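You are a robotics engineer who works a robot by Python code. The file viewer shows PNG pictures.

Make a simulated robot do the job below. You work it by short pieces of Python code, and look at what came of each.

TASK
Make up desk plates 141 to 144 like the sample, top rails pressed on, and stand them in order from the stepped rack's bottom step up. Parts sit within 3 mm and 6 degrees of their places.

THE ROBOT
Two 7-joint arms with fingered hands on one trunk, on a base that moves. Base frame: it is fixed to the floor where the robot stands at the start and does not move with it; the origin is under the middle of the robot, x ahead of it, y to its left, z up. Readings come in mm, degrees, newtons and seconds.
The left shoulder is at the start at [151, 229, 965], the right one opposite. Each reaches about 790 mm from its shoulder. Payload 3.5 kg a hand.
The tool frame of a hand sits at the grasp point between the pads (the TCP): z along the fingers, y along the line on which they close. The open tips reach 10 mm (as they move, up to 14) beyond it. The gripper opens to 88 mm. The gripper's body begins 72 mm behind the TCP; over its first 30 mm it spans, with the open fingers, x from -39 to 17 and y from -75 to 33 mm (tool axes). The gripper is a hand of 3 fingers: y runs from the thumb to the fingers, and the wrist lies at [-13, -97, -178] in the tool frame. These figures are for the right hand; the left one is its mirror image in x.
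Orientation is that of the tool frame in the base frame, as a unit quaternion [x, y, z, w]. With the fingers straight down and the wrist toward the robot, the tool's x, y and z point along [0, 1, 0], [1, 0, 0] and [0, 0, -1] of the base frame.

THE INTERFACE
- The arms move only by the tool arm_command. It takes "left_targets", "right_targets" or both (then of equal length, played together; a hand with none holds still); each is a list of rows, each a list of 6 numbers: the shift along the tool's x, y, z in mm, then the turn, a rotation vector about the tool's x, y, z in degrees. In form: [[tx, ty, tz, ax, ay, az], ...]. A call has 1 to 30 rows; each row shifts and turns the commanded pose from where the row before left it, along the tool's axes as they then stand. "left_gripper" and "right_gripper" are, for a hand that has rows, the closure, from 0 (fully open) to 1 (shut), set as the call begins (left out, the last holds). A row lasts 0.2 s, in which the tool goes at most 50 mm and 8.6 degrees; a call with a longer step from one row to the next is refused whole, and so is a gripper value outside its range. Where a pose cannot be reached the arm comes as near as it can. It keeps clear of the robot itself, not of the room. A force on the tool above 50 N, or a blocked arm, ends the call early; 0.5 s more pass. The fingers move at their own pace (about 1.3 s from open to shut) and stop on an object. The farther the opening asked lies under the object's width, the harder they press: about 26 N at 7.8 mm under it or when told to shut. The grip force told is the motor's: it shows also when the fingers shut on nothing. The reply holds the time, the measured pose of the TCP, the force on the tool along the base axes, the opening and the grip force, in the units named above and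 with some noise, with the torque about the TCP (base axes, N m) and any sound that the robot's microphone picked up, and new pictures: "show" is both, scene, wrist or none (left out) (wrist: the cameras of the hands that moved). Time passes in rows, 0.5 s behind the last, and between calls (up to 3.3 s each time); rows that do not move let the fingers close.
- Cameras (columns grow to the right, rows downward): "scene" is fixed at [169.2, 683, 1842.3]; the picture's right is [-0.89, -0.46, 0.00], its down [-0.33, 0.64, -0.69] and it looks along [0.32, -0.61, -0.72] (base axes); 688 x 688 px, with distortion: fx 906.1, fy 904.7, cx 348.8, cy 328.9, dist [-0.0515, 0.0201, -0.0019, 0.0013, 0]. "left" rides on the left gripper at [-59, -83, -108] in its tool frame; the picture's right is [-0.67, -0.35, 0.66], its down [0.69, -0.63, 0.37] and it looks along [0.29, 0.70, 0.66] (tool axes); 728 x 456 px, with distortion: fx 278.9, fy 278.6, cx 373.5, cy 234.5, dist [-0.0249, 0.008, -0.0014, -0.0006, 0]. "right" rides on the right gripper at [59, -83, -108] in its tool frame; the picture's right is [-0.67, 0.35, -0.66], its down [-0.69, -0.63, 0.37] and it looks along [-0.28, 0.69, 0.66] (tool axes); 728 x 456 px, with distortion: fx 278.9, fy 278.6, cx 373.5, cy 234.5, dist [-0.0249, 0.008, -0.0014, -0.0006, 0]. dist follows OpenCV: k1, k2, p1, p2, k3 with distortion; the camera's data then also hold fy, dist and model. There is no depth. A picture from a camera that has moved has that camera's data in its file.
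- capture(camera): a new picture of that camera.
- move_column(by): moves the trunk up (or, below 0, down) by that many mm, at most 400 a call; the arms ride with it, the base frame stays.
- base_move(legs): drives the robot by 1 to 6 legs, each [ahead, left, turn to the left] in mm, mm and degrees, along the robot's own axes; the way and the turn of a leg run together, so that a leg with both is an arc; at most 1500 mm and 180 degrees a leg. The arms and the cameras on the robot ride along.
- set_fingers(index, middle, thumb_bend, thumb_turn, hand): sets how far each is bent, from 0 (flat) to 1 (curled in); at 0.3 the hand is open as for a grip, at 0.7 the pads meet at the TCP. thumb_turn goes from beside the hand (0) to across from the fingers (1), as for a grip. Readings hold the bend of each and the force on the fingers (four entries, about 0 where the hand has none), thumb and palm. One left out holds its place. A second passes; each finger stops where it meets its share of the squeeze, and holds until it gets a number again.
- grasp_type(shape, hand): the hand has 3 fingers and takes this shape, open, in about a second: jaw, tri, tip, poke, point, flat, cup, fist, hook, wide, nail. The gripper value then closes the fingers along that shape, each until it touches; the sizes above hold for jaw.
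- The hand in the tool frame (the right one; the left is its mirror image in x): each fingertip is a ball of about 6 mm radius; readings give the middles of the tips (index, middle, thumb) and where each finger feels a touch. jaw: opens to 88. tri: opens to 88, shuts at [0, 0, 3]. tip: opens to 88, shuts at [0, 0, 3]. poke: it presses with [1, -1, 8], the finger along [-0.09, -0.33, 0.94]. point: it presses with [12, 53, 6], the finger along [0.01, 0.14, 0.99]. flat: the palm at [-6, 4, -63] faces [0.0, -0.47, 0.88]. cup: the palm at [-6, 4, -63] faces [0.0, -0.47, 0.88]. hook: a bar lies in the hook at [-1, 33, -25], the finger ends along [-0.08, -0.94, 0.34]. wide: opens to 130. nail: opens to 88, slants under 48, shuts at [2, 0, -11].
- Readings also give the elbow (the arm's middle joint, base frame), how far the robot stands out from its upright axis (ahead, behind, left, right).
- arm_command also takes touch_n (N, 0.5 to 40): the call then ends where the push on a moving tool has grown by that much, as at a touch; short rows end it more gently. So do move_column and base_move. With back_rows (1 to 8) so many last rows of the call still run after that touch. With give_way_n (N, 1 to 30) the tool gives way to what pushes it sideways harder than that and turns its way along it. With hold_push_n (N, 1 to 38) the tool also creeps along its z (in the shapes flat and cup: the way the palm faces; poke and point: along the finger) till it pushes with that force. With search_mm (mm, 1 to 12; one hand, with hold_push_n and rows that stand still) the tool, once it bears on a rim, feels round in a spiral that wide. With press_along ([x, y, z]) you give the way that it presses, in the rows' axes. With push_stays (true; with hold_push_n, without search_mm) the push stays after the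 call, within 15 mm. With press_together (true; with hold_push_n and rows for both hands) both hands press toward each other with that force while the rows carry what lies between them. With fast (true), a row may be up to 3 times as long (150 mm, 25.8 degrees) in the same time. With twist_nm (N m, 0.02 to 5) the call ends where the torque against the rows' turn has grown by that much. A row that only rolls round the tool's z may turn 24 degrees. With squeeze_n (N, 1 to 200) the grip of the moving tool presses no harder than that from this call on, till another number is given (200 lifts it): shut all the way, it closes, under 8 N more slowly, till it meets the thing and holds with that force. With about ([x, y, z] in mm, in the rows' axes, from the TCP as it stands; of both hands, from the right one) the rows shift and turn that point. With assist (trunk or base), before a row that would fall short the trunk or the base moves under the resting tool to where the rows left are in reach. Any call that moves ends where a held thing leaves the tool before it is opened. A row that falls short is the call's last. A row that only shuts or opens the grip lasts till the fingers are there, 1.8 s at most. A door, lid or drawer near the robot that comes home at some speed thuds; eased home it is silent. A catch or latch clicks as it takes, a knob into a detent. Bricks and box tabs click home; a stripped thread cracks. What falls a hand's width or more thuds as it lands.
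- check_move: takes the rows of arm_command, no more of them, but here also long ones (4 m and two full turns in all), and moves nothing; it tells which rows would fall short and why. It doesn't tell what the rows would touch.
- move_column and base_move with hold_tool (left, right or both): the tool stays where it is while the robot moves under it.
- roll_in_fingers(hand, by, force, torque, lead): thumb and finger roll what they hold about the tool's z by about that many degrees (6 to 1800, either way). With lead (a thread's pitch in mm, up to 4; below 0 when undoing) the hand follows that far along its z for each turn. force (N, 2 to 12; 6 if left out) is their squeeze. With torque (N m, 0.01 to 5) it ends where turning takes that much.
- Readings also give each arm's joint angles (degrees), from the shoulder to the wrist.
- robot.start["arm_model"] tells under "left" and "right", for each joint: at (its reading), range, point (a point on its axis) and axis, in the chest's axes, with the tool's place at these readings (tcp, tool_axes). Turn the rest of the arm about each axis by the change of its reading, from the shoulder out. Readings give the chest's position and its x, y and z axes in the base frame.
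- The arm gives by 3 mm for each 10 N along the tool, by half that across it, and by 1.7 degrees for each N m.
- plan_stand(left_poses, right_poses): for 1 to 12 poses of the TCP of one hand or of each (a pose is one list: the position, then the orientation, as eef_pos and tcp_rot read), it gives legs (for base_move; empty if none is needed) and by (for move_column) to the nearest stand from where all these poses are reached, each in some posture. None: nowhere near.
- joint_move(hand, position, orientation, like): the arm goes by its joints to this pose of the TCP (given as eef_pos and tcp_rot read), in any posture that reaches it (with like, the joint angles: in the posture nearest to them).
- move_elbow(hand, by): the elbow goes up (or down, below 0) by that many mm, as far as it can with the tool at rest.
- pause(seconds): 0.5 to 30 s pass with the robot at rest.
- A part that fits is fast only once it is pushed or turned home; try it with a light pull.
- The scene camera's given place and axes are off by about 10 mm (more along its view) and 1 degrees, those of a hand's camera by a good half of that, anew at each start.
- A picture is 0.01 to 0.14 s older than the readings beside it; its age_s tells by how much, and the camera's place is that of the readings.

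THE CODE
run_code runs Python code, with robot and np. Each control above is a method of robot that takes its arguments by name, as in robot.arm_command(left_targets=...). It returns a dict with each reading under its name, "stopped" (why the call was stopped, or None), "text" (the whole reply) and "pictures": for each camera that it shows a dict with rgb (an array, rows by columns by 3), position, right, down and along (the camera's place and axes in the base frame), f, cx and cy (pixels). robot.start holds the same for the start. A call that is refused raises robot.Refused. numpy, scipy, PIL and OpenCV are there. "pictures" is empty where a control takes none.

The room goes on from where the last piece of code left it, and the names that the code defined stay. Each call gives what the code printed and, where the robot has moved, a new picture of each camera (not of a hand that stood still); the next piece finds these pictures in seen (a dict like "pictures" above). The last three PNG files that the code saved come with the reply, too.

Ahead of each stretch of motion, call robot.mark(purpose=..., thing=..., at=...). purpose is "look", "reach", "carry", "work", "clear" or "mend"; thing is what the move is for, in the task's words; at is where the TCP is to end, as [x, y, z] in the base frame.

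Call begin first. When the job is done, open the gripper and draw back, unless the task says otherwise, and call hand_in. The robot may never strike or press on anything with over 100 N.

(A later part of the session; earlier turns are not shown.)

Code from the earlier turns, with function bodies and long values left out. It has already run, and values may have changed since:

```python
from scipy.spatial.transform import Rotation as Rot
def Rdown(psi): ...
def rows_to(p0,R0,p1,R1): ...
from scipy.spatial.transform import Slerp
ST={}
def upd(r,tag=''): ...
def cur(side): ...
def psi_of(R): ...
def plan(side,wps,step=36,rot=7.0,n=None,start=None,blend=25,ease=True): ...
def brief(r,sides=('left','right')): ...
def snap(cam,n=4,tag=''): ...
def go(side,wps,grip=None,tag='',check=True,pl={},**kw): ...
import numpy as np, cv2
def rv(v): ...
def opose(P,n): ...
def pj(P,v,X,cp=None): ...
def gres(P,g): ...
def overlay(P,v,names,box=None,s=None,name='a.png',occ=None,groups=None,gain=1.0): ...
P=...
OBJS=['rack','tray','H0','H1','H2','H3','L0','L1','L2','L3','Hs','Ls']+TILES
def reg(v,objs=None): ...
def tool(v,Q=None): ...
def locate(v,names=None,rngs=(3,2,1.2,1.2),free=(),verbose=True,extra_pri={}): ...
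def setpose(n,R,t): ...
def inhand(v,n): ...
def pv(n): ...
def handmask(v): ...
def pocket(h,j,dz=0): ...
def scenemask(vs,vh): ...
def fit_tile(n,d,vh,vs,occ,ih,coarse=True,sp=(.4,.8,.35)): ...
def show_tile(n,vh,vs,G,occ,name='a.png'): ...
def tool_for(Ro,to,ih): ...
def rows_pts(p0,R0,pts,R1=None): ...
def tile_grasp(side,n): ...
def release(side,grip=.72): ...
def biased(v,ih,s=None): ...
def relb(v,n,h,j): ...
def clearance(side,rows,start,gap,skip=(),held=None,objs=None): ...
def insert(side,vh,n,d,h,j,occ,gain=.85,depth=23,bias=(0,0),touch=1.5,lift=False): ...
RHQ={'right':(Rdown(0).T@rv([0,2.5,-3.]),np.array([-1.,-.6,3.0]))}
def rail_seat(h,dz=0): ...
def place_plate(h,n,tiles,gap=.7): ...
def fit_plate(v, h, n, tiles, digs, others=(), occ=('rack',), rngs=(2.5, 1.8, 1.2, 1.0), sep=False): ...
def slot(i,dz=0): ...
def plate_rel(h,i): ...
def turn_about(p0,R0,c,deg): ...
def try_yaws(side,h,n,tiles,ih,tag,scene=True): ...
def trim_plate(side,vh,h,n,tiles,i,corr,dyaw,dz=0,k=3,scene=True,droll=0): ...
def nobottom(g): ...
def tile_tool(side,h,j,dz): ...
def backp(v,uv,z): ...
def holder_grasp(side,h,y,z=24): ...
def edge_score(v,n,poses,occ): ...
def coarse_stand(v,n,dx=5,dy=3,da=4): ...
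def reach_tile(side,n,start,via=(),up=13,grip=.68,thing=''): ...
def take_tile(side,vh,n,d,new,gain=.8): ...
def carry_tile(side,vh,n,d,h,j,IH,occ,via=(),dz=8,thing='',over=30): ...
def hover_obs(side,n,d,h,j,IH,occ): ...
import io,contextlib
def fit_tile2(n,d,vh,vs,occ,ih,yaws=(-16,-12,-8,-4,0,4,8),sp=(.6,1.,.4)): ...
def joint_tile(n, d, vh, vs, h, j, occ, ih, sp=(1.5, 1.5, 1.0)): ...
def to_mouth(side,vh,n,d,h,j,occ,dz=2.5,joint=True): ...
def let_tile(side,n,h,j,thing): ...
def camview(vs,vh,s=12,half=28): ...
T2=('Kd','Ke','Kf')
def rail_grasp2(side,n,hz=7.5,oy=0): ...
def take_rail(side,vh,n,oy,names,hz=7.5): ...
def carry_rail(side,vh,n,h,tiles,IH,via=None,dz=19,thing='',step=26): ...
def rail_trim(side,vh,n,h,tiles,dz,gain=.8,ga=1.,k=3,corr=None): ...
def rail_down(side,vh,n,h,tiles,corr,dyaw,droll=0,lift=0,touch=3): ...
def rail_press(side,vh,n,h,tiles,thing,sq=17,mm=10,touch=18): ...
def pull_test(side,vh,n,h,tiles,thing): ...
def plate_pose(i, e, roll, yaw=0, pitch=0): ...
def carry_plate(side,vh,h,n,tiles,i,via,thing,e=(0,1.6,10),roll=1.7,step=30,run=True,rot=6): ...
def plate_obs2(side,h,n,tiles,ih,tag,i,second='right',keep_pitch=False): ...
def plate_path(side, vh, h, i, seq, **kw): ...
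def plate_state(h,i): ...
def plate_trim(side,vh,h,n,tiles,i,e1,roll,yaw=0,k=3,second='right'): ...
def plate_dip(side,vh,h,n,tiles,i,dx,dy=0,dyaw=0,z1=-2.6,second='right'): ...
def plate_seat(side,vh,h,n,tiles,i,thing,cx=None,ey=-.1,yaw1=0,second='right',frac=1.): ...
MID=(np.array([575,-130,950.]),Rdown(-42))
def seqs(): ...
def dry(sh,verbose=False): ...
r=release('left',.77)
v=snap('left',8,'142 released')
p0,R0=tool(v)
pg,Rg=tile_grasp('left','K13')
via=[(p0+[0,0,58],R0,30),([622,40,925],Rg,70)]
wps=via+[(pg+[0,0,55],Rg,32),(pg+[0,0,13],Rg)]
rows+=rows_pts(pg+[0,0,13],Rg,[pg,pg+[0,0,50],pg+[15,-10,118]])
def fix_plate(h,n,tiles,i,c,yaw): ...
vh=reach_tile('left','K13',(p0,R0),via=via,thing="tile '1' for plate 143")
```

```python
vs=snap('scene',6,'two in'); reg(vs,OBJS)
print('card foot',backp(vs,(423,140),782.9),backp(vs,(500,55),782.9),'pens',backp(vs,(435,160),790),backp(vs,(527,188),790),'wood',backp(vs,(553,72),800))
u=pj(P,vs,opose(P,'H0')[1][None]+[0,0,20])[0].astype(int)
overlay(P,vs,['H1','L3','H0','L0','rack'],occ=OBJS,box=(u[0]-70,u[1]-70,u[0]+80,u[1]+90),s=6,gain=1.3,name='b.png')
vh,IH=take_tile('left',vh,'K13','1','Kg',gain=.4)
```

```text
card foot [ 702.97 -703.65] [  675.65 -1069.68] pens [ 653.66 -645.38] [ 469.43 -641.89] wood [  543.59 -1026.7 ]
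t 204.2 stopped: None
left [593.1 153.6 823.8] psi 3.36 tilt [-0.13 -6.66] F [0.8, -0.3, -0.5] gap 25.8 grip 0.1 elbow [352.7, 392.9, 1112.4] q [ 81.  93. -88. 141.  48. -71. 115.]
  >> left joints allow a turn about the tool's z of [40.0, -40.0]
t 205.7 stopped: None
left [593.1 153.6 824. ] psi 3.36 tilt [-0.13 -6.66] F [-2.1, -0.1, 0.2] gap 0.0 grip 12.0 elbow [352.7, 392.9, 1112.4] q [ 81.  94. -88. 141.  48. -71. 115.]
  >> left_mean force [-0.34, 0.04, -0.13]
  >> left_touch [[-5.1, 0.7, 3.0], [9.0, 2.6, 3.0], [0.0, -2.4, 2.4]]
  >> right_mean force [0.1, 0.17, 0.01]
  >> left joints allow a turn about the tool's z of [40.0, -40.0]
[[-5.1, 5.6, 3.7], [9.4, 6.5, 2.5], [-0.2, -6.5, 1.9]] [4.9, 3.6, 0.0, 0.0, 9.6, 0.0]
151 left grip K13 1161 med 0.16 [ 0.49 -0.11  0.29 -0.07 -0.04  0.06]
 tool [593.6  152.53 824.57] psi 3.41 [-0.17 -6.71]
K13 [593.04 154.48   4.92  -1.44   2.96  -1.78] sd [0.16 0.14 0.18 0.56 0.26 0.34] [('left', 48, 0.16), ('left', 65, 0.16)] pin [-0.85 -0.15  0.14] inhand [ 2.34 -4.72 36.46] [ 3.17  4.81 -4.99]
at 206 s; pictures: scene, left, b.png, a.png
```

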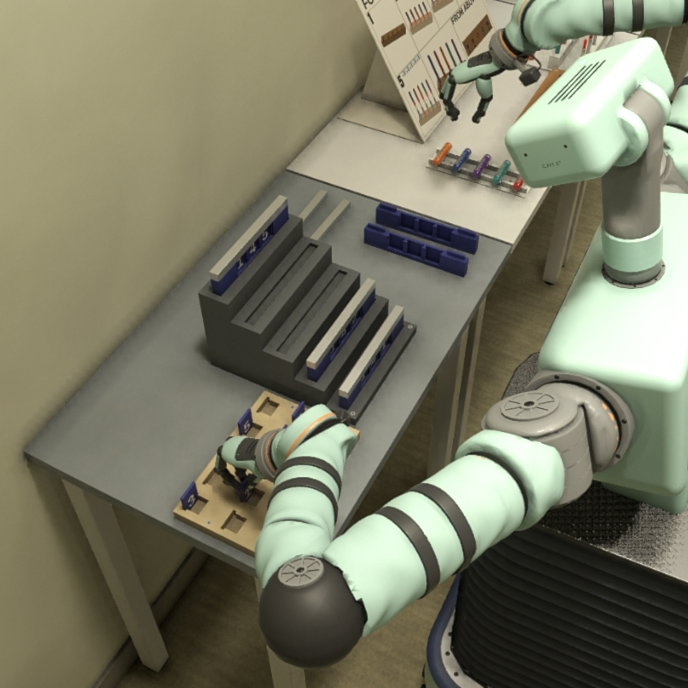

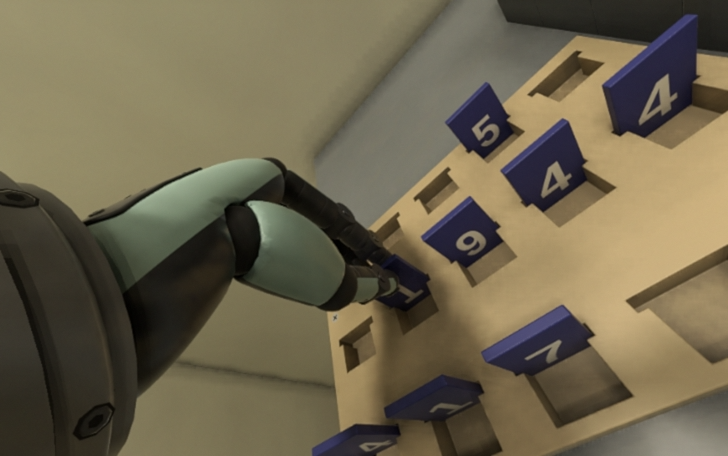

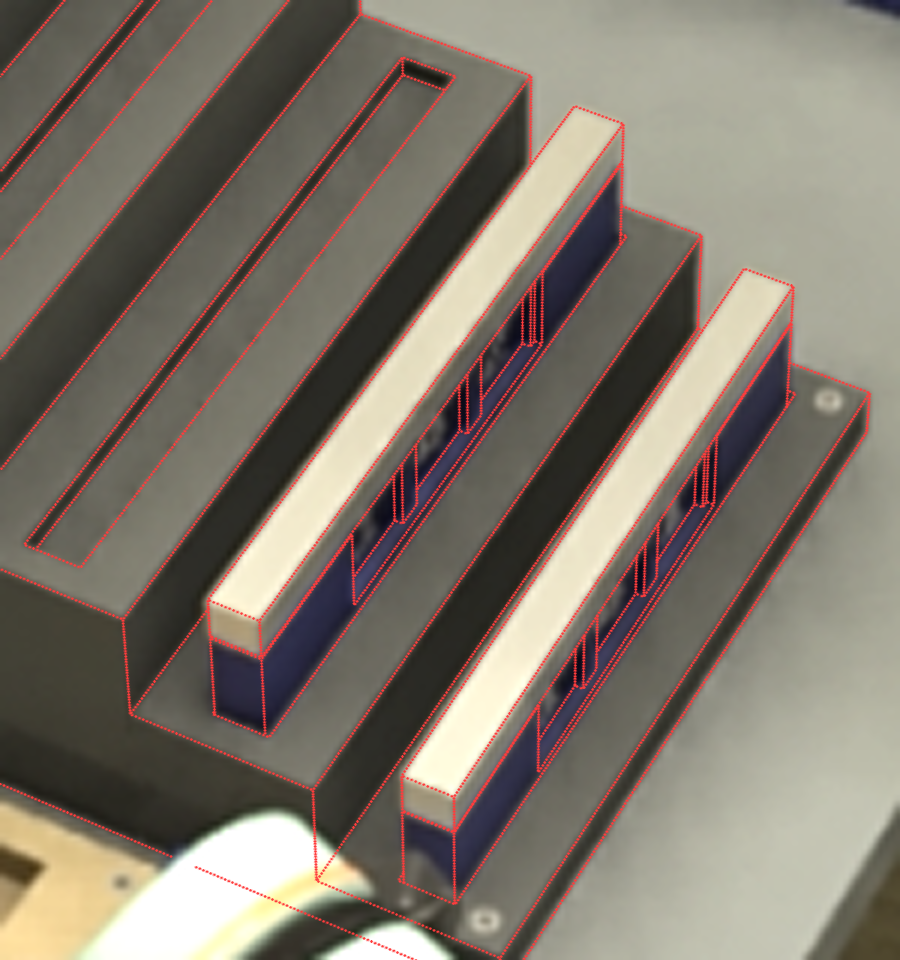

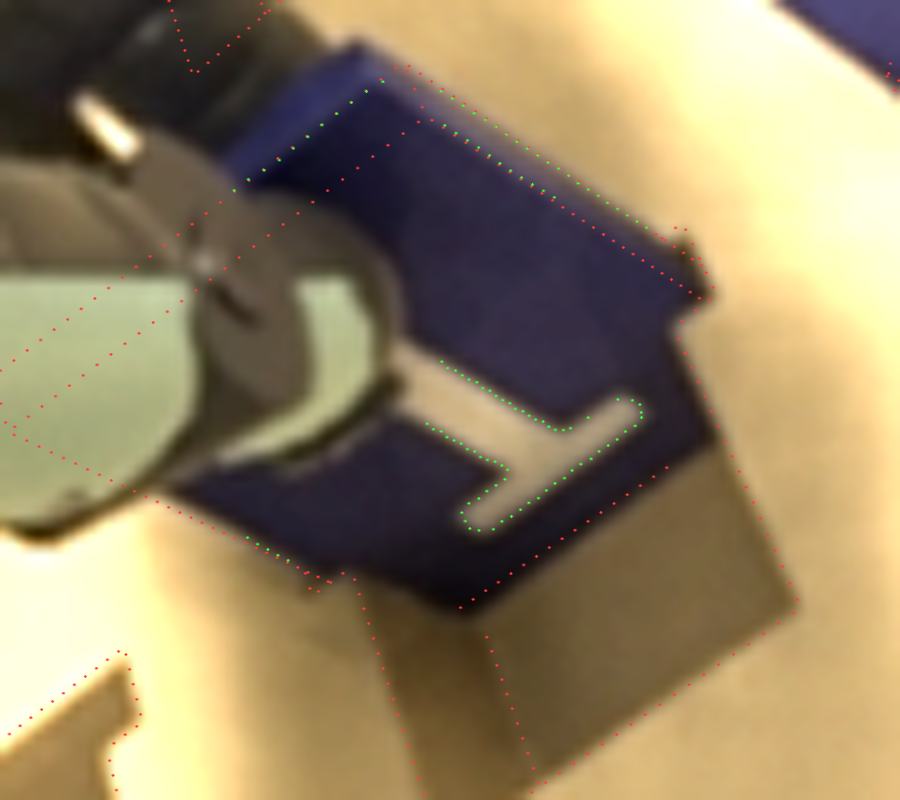

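```python
def refit_in_tray(v,n,d,k0):
    res=[]
    for pit in(-4,-2,0,2,4,6):
        for k,x in zip(['x','y','z','yaw','rx','ry'],k0): P[n+'.'+k]=x
        P[n+'.ry']=pit; P[n+'.x']=k0[0]-.12*pit; ih=inhand(v,n)
        with contextlib.redirect_stdout(io.StringIO()): G=fit_tile(n,d,v,None,['tray'],ih,coarse=False,sp=(.5,1,.2))
        res.append((sum(float(np.exp(-(gres(P,g)/.3)**2).sum()) for g in G),pit,ih))
    print([(round(a),b) for a,b,c in res]); ih=max(res,key=lambda x:x[0])[2]
    G=fit_tile(n,d,v,None,['tray'],ih,coarse=False,sp=(.5,1,.2)); show_tile(n,v,None,G,['tray']); return inhand(v,n)
IH=refit_in_tray(vh,'Kg','1',[592.14,153.66,5,-1.04,0,0])
def take_tile(side,vh,n,d,new,gain=.4):
    pg,Rg=tile_grasp(side,n); p0,R0=tool(vh); e=p0-pg; k0=pv(n).copy()
    r=go(side,[(pg+[e[0]*(1-gain),e[1]*(1-gain),0],Rg)],pl=dict(start=(p0,R0),n=2))
    r=upd(robot.arm_command(**{side+'_targets':[[0]*6],side+'_gripper':1},squeeze_n=12)); brief(r,[side]); print(r[side+'_fingertips'],r[side+'_finger forces'])
    OBJS.remove(n); v=snap(side,6,'grip '+n); reg(v,OBJS); locate(v)
    return v,refit_in_tray(v,new,d,k0)
```

```text
[(42, -4), (75, -2), (75, 0), (108, 2), (109, 4), (109, 6)]
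Kg [592.21 154.27   4.91  -1.08   0.36   4.37] sd [0.14 0.13 0.17 0.42 0.21 0.26] [('left', 74, 0.09), ('left', 65, 0.11)] pin [ 0.42 -0.13 -0.01] inhand [ 2.18 -5.56 36.37] [ 0.83 11.07 -4.47]
at 206 s; pictures: a.png
```

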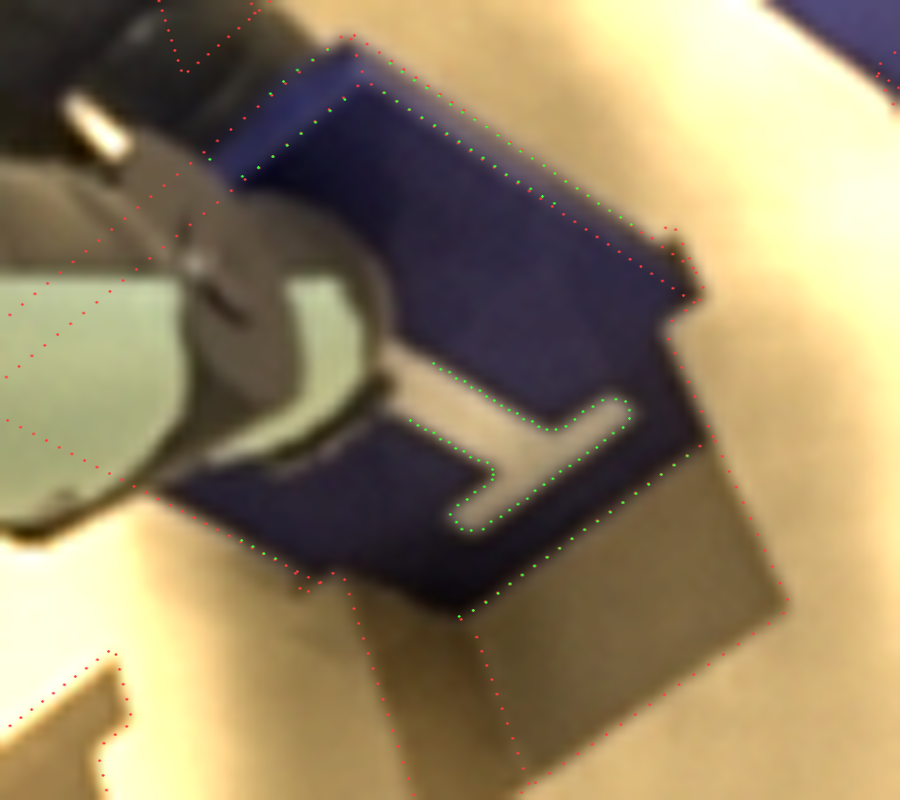

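```python
p0,R0=tool(vh); q,Q=tile_tool('left','H2',1,-23)
robot.mark(purpose='carry',thing="tile '1' into plate 143's first pocket",at=[float(x) for x in q])
rows=rows_pts(p0,R0,[p0+[0,0,3],p0+[0,0,12]])+plan('left',[(p0+[2,0,55],R0,25),(np.array([612,135,945.]),rv([0,0,-14])@R0)],start=(p0+[0,0,12],R0))
c=robot.check_move(left_targets=rows)['text']; assert 'every row is in reach' in c,c
r=upd(robot.arm_command(left_targets=rows)); brief(r,['left'])
assert cur('left')[0][2]>938
r=upd(robot.base_move(legs=[[-15,-200,0]])); brief(r); print(r['robot x, y, heading'],r['chest position'],r['left_finger forces'])
vh=snap('left',8,'driven'); reg(vh,OBJS); locate(vh,rngs=(9,6,4,2,1.2,1.2)); print('reading',cur('left')[0],psi_of(cur('left')[1]))
overlay(P,vh,OBJS,occ=OBJS,box=(0,0,728,456),s=2,gain=1.3)
```

```text
t 207.7 stopped: None
left [611.  136.7 945.7] psi -10.40 tilt [-1.32 -6.47] F [-0.3, 0.4, -0.7] gap 0.0 grip 12.3 elbow [317.8, 389.9, 1157.7] q [ 96. 102. -77. 138.  81. -63.  80.]
  >> left_touch [[-6.5, 1.6, 3.4], [9.2, 1.9, 3.0], [-0.3, -1.3, 2.4]]
  >> left joints allow a turn about the tool's z of [110.0, -60.0]
t 209.9 stopped: None
left [597.3 -64.3 944.7] psi -10.23 tilt [-1.31 -6.48] F [-0.2, -0.2, -0.1] gap 0.0 grip 12.1 elbow [300.3, 190.8, 1156.6] q [ 96. 102. -77. 138.  81. -63.  80.]
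right [ 542.5 -707.1 1002.6] psi 9.98 tilt [-0.16 -0.01] F [-0.9, -0.2, -1.0] gap 20.9 grip 0.0 elbow [174.3, -814.9, 1223.8] q [ 65. 131. -48. 128. 124. -50.  30.]
  >> left_touch [[-5.1, 1.9, 3.3], [9.1, 1.6, 2.4], [-0.3, -1.7, 2.8]]
[120.7, -323.0, 0.0] [164.2, -324.7, 1066.6] [7.6, 4.2, 0.1, 0.1, 11.6, 0.1]
152 left driven 3105 med 0.20 [-1.51 -1.59  1.29 -0.07  0.06 -0.06]
 tool [595.59 -66.46 945.61] psi -10.35 [-1.43 -6.37]
reading [597.3 -64.3 944.7] -10.233717646418388
at 210 s; pictures: scene, right, left, a.png
```

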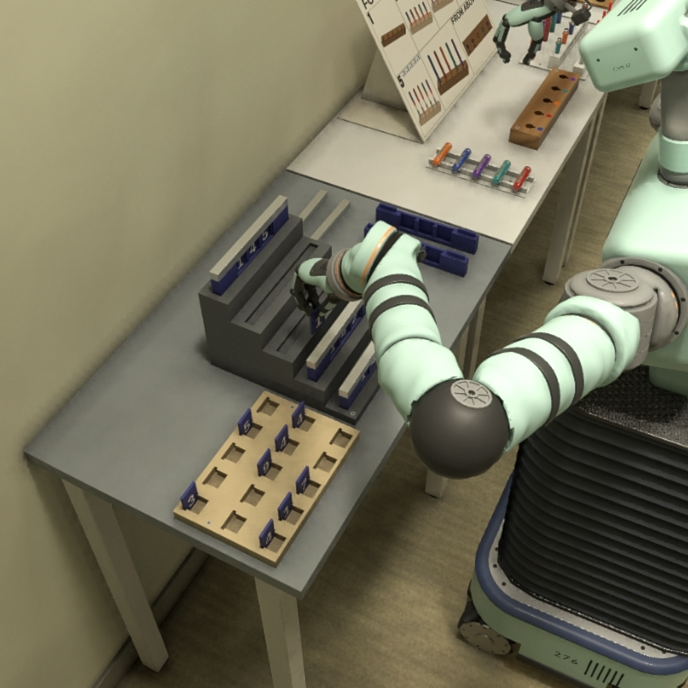

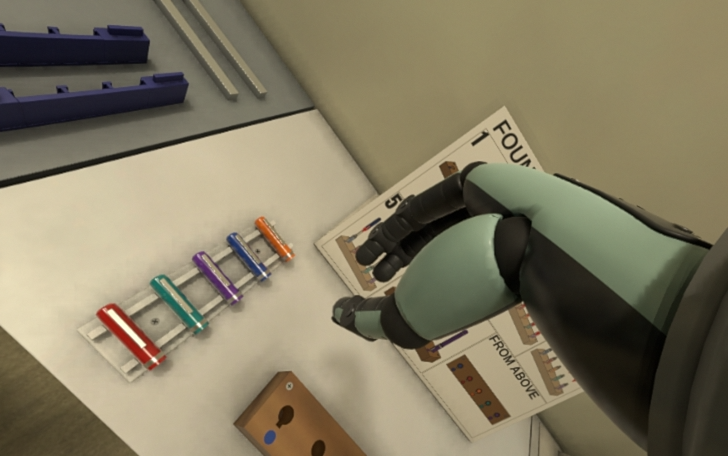

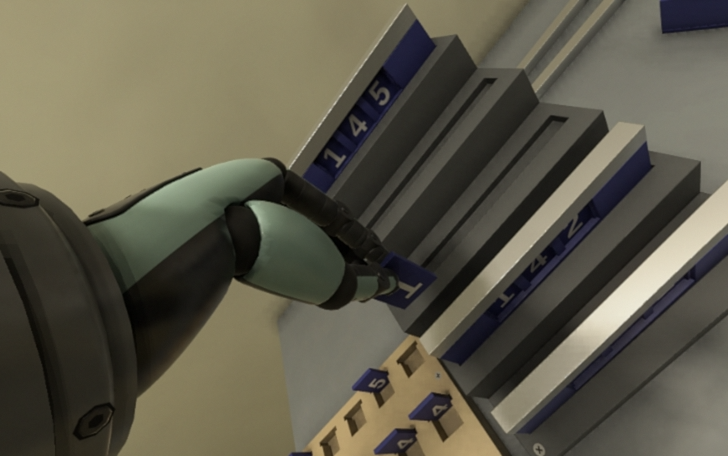

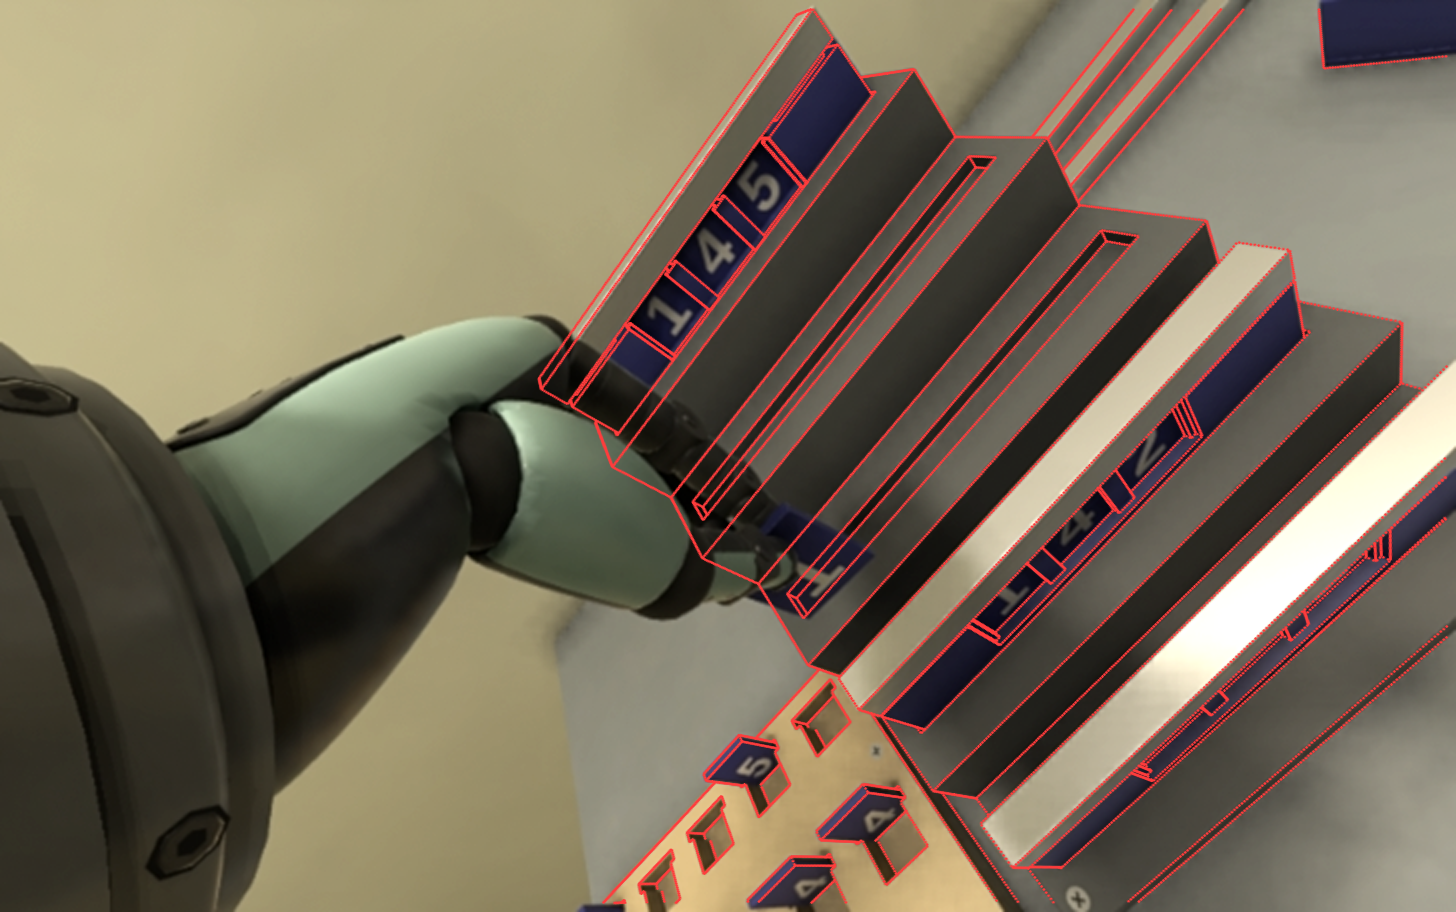

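```python
OFF=np.array([-1.2,-1.4,.4]); _reg0=reg
def reg(v,objs=None):
    _reg0(v,objs)
    if v['cam']!='scene': v['t0']=v['t0']+OFF; v['mask']=handmask(v)
G=fit_tile2('Kg','1',vh,None,[],IH,yaws=(-4,0,4)); show_tile('Kg',vh,None,G,[],name='b.png'); IH=inhand(vh,'Kg')
def hover_obs(side,n,d,h,j,IH,occ):
    v=snap(side,8,'hover '+n); reg(v,OBJS); locate(v,free=[h],rngs=(6,4,3,2,1.2,1.2)); print(pv(h),'reading',cur(side)[0])
    vs=snap('scene',6,'hover '+n); reg(vs,[]); vs['mask']=scenemask(vs,v)
    G=fit_tile2(n,d,v,None,occ,IH,yaws=(-4,0,4)); print('REL',relb(v,n,h,j)); show_tile(n,v,vs,G,occ); return v,vs
def carry_far(side,vh,n,d,h,j,IH,occ,via,thing,dz=11,lift=True):
    p0,R0=tool(vh); pk,Rh=pocket(h,j,dz); pt,Rt=tool_for(Rh,pk,biased(vh,IH)); sl=Slerp([0,1],Rot.from_matrix([R0,Rt]))
    wps=([(p0+[0,0,62],R0,30)] if lift else [])+[(np.array(w[0],float),sl(w[1]).as_matrix(),w[2]) for w in via]+[(pt+[0,0,34],Rt,26),(pt,Rt)]
    r0=rows_pts(p0,R0,[p0+[0,0,3],p0+[0,0,12]]) if lift else []; ps=p0+[0,0,12] if lift else p0
    rows=r0+plan(side,wps,start=(ps,R0),step=42,rot=7.8)
    held=np.array([[x,y,z] for x in(-2,2) for y in(-14.7,0,14.7) for z in(0,20)])@IH[0].T+IH[1]
    k=len(r0); o=clearance(side,rows[k+1:-2],(ps+R0@np.array(rows[k][:3]),R0@rv(rows[k][3:])),4,held=held)
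    assert o[0][0]>7,o[:3]
    c=robot.check_move(**{side+'_targets':rows})['text']; assert 'every row is in reach' in c,c
    robot.mark(purpose='carry',thing=thing,at=[float(x) for x in pt-[0,0,dz+23]])
    r=upd(robot.arm_command(**{side+'_targets':rows})); brief(r,[side]); print(r[side+'_finger forces'],len(rows))
    return hover_obs(side,n,d,h,j,IH,occ)
vh,vs=carry_far('left',vh,'Kg','1','H2',1,IH,['H2'],[((600,-270,945),.62,60)],"tile '1' into plate 143's first pocket",lift=False)
```

```text
-4 119.1 [ 0.63 -1.51 36.67] [-1.33  4.88  2.35]
0 119.2 [ 0.61 -1.52 36.66] [-1.35  4.88  2.35]
4 119.2 [ 0.61 -1.52 36.66] [-1.35  4.88  2.35]
Kg [598.28 -66.5  126.13  -8.11  -1.77  -1.6 ] sd [0.25 0.13 0.3  0.3  0.22 0.22] [('left', 104, 0.08), ('left', 61, 0.16)] pin [-0.01  0.52 -0.2 ] inhand [ 0.61 -1.52 36.66] [-1.35  4.88  2.35]
clear []
t 213.1 stopped: None
left [ 617.6 -386.6  863.8] psi -94.08 tilt [-4.64 -1.33] F [1.0, -0.6, 1.3] gap 0.0 grip 12.3 elbow [513.4, -11.7, 1048.3] q [ 93.  40. -72.  93. 117. -58. -13.]
  >> left_touch [[-6.1, 2.1, 2.7], [8.7, 1.4, 3.0], [-0.7, -1.9, 3.0]]
  >> left joints allow a turn about the tool's z of [90.0, -140.0]
[7.2, 4.3, 0.0, 0.1, 11.5, 0.0] 14
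153 left hover Kg 1030 med 0.13 [ 0.47  2.46  0.21  0.    0.   -0.03]
 tool [ 617.03 -386.35  862.94] psi -94.09 [-4.76 -1.33]
[ 583.55 -386.79    0.    -91.43    0.      0.  ] reading [ 617.6 -386.6  863.8]
-4 120.4 [ 0.37 -1.38 36.54] [-0.79  4.87  0.09]
0 120.4 [ 0.37 -1.38 36.54] [-0.79  4.87  0.09]
4 120.3 [ 0.37 -1.38 36.54] [-0.79  4.87  0.1 ]
Kg [ 618.35 -388.03   43.56  -93.9     0.87    0.22] sd [0.14 0.24 0.31 0.42 0.18 0.23] [('left', 111, 0.14), ('left', 63, 0.16)] pin [-0.62  0.15 -0.13] inhand [ 0.37 -1.38 36.54] [-0.79  4.87  0.09]
REL (array([-0.16,  0.51, 11.29]), array([ 0.87,  0.2 , -2.47]))
at 213 s; pictures: scene, left, b.png, a.png
```

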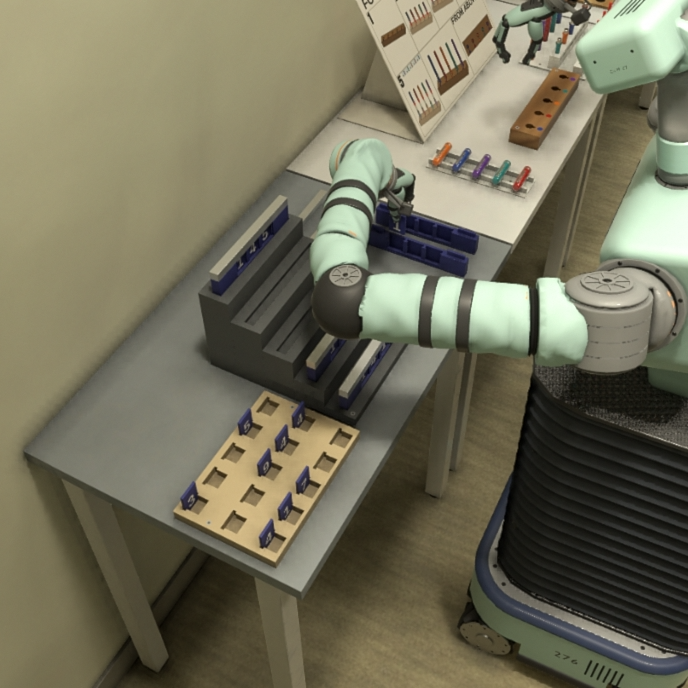

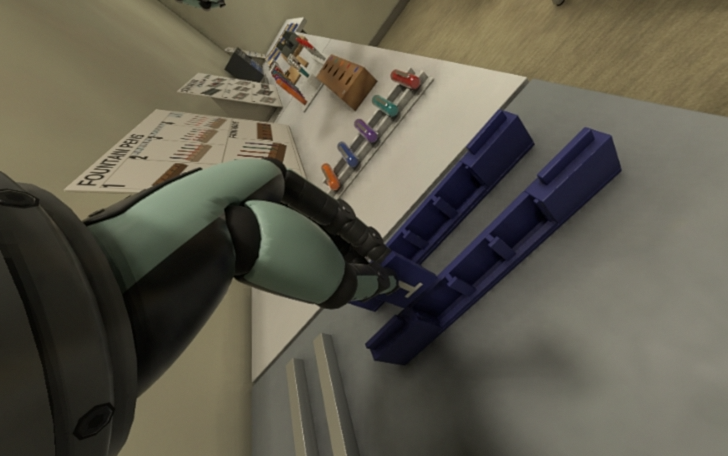

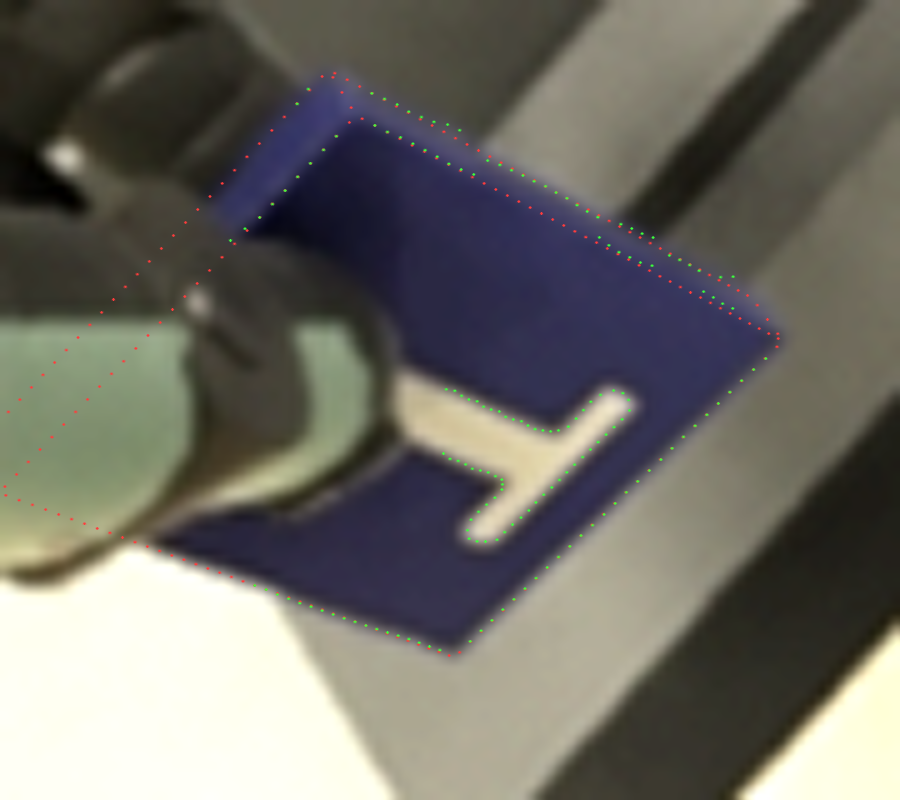

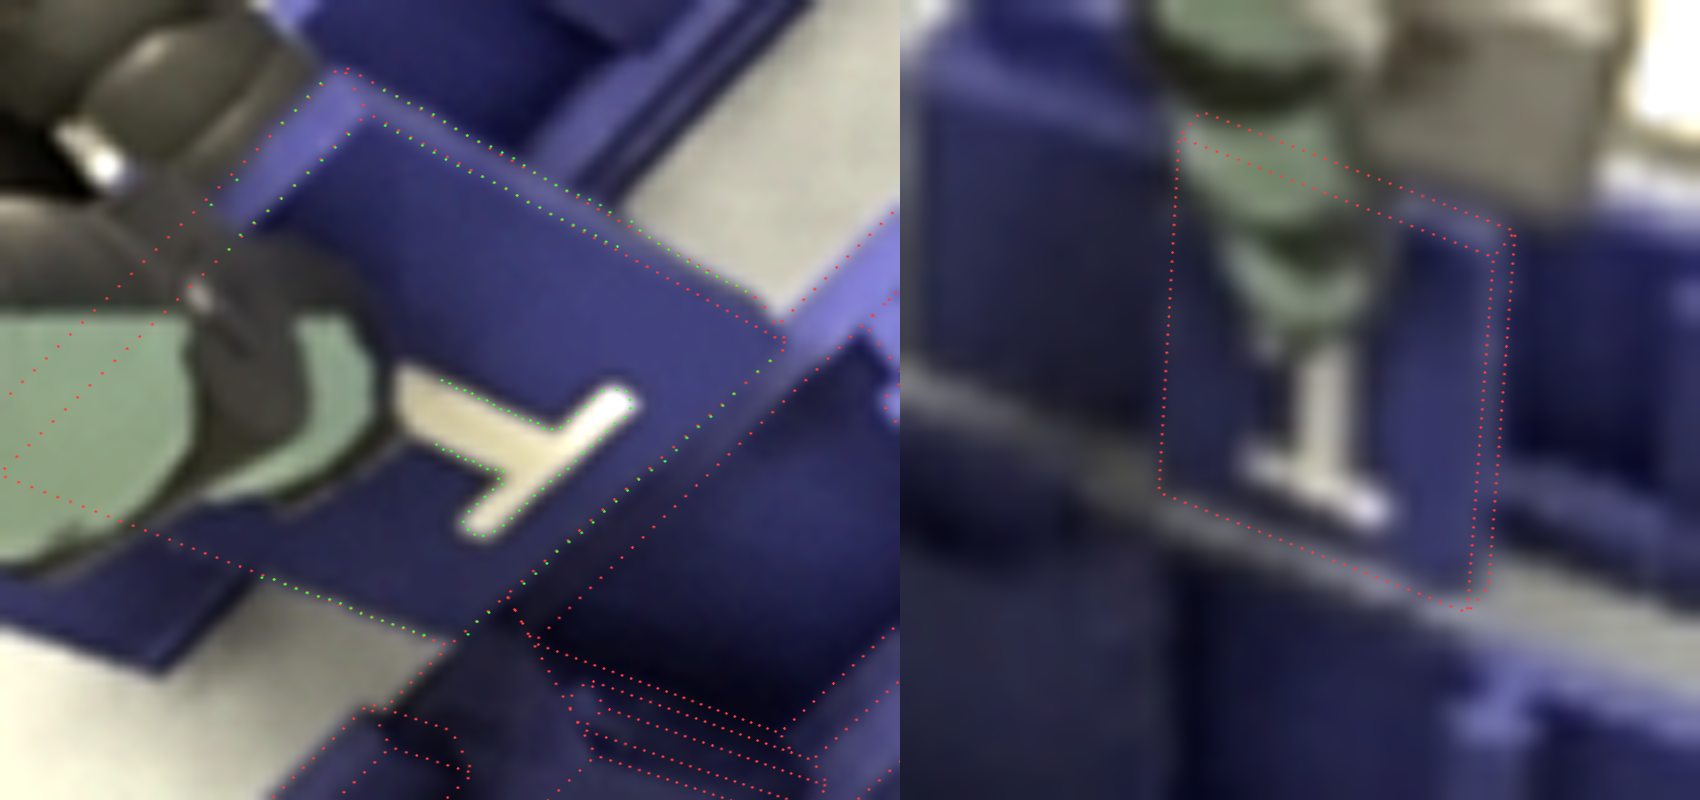

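```python
def adopt(v):
    global OFF
    OFF=OFF+np.array([P['v%d.%d'%(v['id'],i)] for i in range(3)])
adopt(vh)
def observe(side,tag,objs,free=(),scene=True,n=6):
    v=snap(side,n,tag); reg(v,objs); G=locate(v,free=free,rngs=(5,3,2,1.2,1.2)); adopt(v)
    vs=None
    if scene:
        vs=snap('scene',6,tag); reg(vs,[]); vs['mask']=scenemask(vs,v)
    return v,vs
vh,vs=to_mouth('left',vh,'Kg','1','H2',1,['H2'])
```

```text
t 214.2 stopped: None
left [ 618.  -385.   852.4] psi -91.28 tilt [-5.16 -0.4 ] F [0.0, 0.0, -0.9] gap 0.0 grip 12.3 elbow [516.1, -9.8, 1047.5] q [ 92.  40. -74.  93. 116. -55. -11.]
  >> left_touch [[-6.9, 2.1, 2.9], [9.4, 2.4, 2.9], [-1.0, -1.8, 2.5]]
  >> left joints allow a turn about the tool's z of [90.0, -140.0]
155 left mouth Kg 1056 med 0.14 [ 0.97 -0.63 -0.26  0.02 -0.06 -0.09]
 tool [ 618.17 -385.32  853.46] psi -91.38 [-5.09 -0.45]
[ 583.67 -386.62    0.    -91.48    0.      0.  ] arm err [-1.12  1.13 -0.7 ]
Kg [ 618.89 -387.05   34.15  -91.54   -0.14   -0.05] sd [0.14 0.19 0.27 0.36 0.21 0.19] [('left', 96, 0.12), ('left', 62, 0.16)] pin [-0.03 -0.05 -0.09] inhand [ 0.4  -1.52 36.44] [-0.72  5.03 -0.17]
REL (array([-1.  ,  0.9 ,  1.89]), array([-0.14, -0.05, -0.06]))
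scene off [0. 0. 0.] [(239, 0.12), (94, 0.11), (62, 0.14), (9, 0.07), (61, 0.32)] pin [-0.21 -0.4  -0.54] sd [0.19 0.29 0.41 0.39 0.21 0.22]
JOINT REL [-0.8   0.99  1.62] [-0.21 -0.23 -0.3 ]
at 214 s; pictures: scene, left, a.png
```

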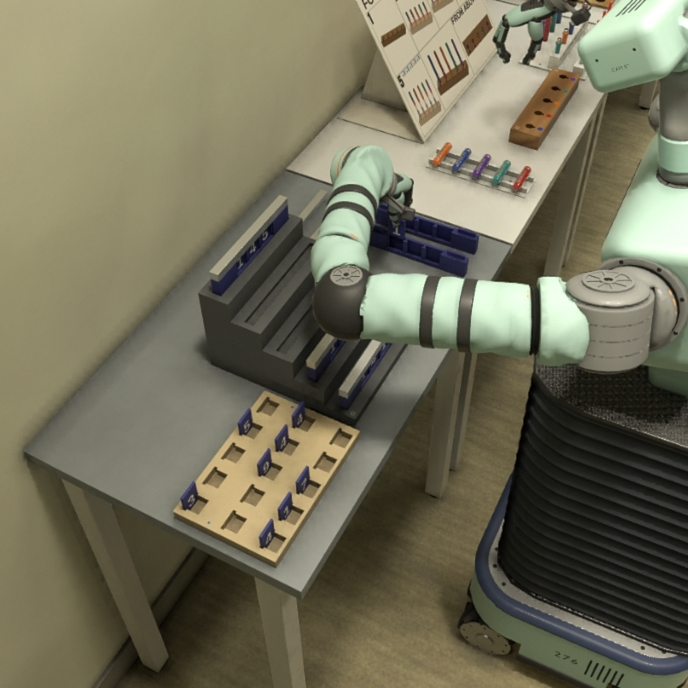

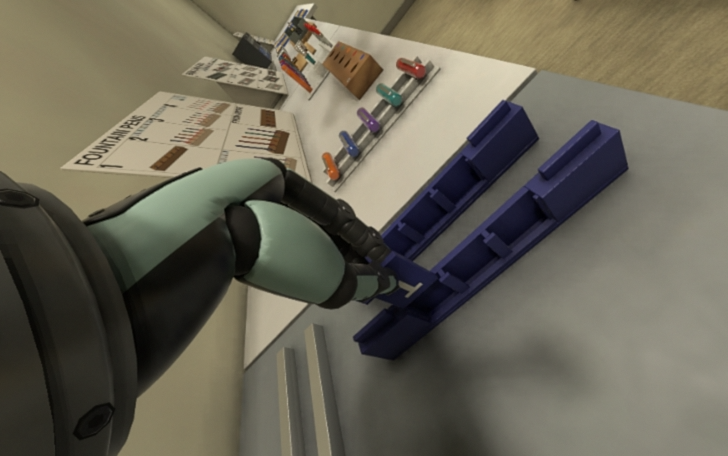

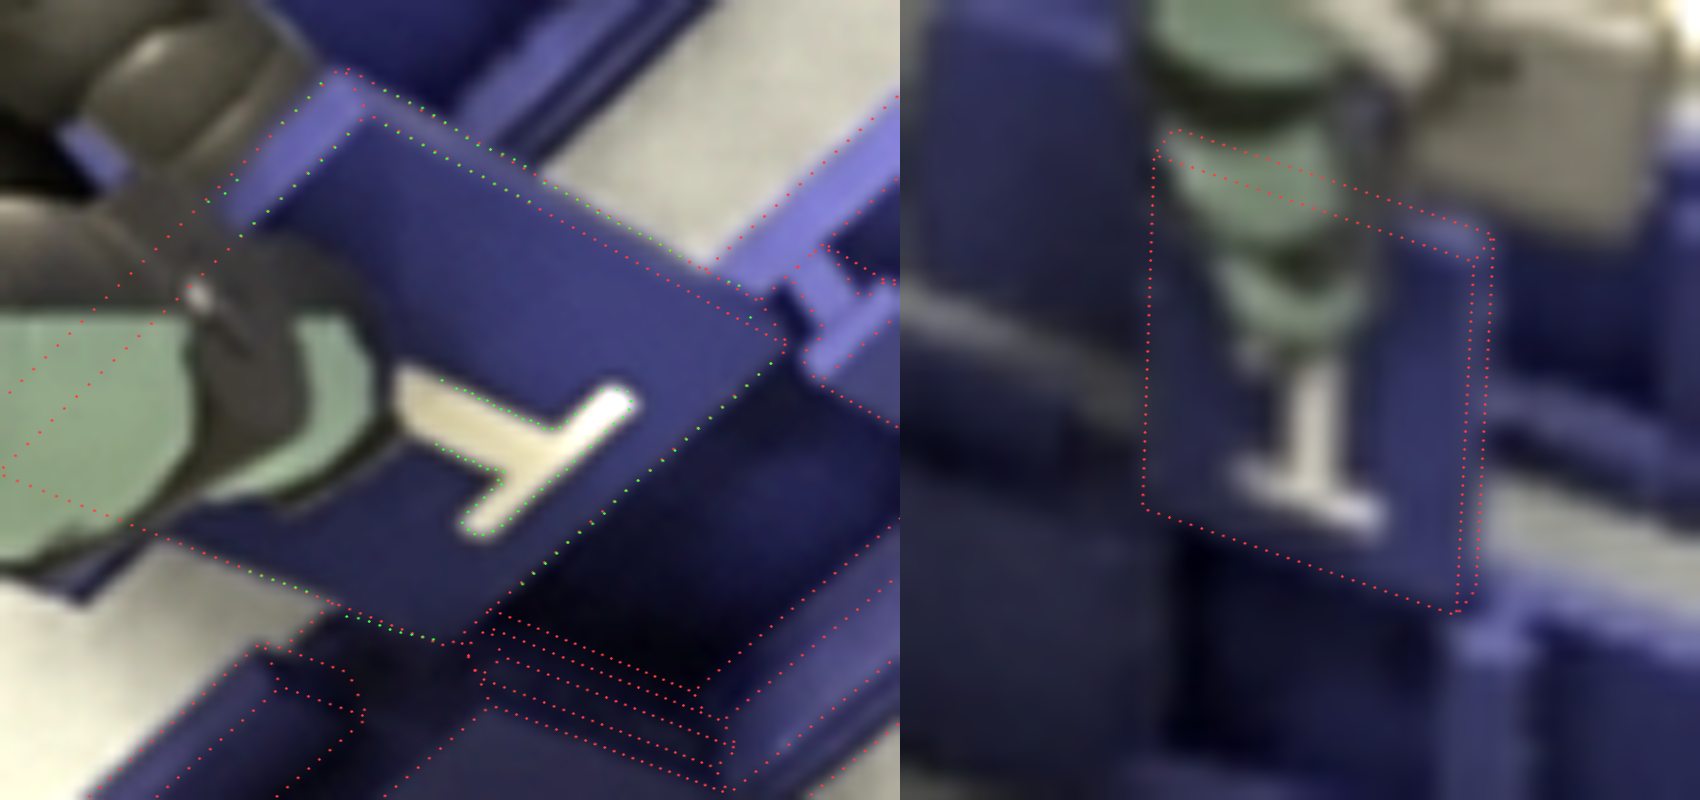

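```python
r,vh=insert('left',vh,'Kg','1','H2',1,['H2'],gain=.75,depth=22.5)
```

```text
t 216.8 stopped: None
left [ 616.3 -387.6  827.9] psi -91.17 tilt [-5.05 -0.41] F [-0.3, 0.3, 0.7] gap 0.0 grip 12.0 elbow [514.9, -10.5, 1029.9] q [ 90.  38. -74.  92. 113. -53. -12.]
  >> left_touch [[-6.5, 3.3, 3.1], [8.7, 1.4, 2.6], [-1.1, -1.6, 2.6]]
  >> left joints allow a turn about the tool's z of [110.0, -140.0]
157 left in Kg 1032 med 0.17 [ 0.08  0.7   0.97  0.05 -0.08 -0.08]
 tool [ 617.19 -387.08  829.03] psi -91.27 [-5.02 -0.43]
[ 583.38 -387.69    0.    -90.88    0.      0.  ]
Kg [ 617.6  -388.43    9.73  -90.53   -0.2     0.6 ] sd [0.19 0.21 0.29 0.62 0.29 0.25] [('left', 44, 0.11), ('left', 65, 0.16)] pin [-0.27  0.01 -0.  ] inhand [ 0.1  -1.85 36.4 ] [-0.71  5.61  0.73]
REL (array([ -0.31,  -0.09, -22.53]), array([-0.2 ,  0.6 ,  0.36]))
at 217 s; pictures: scene, left, a.png
```

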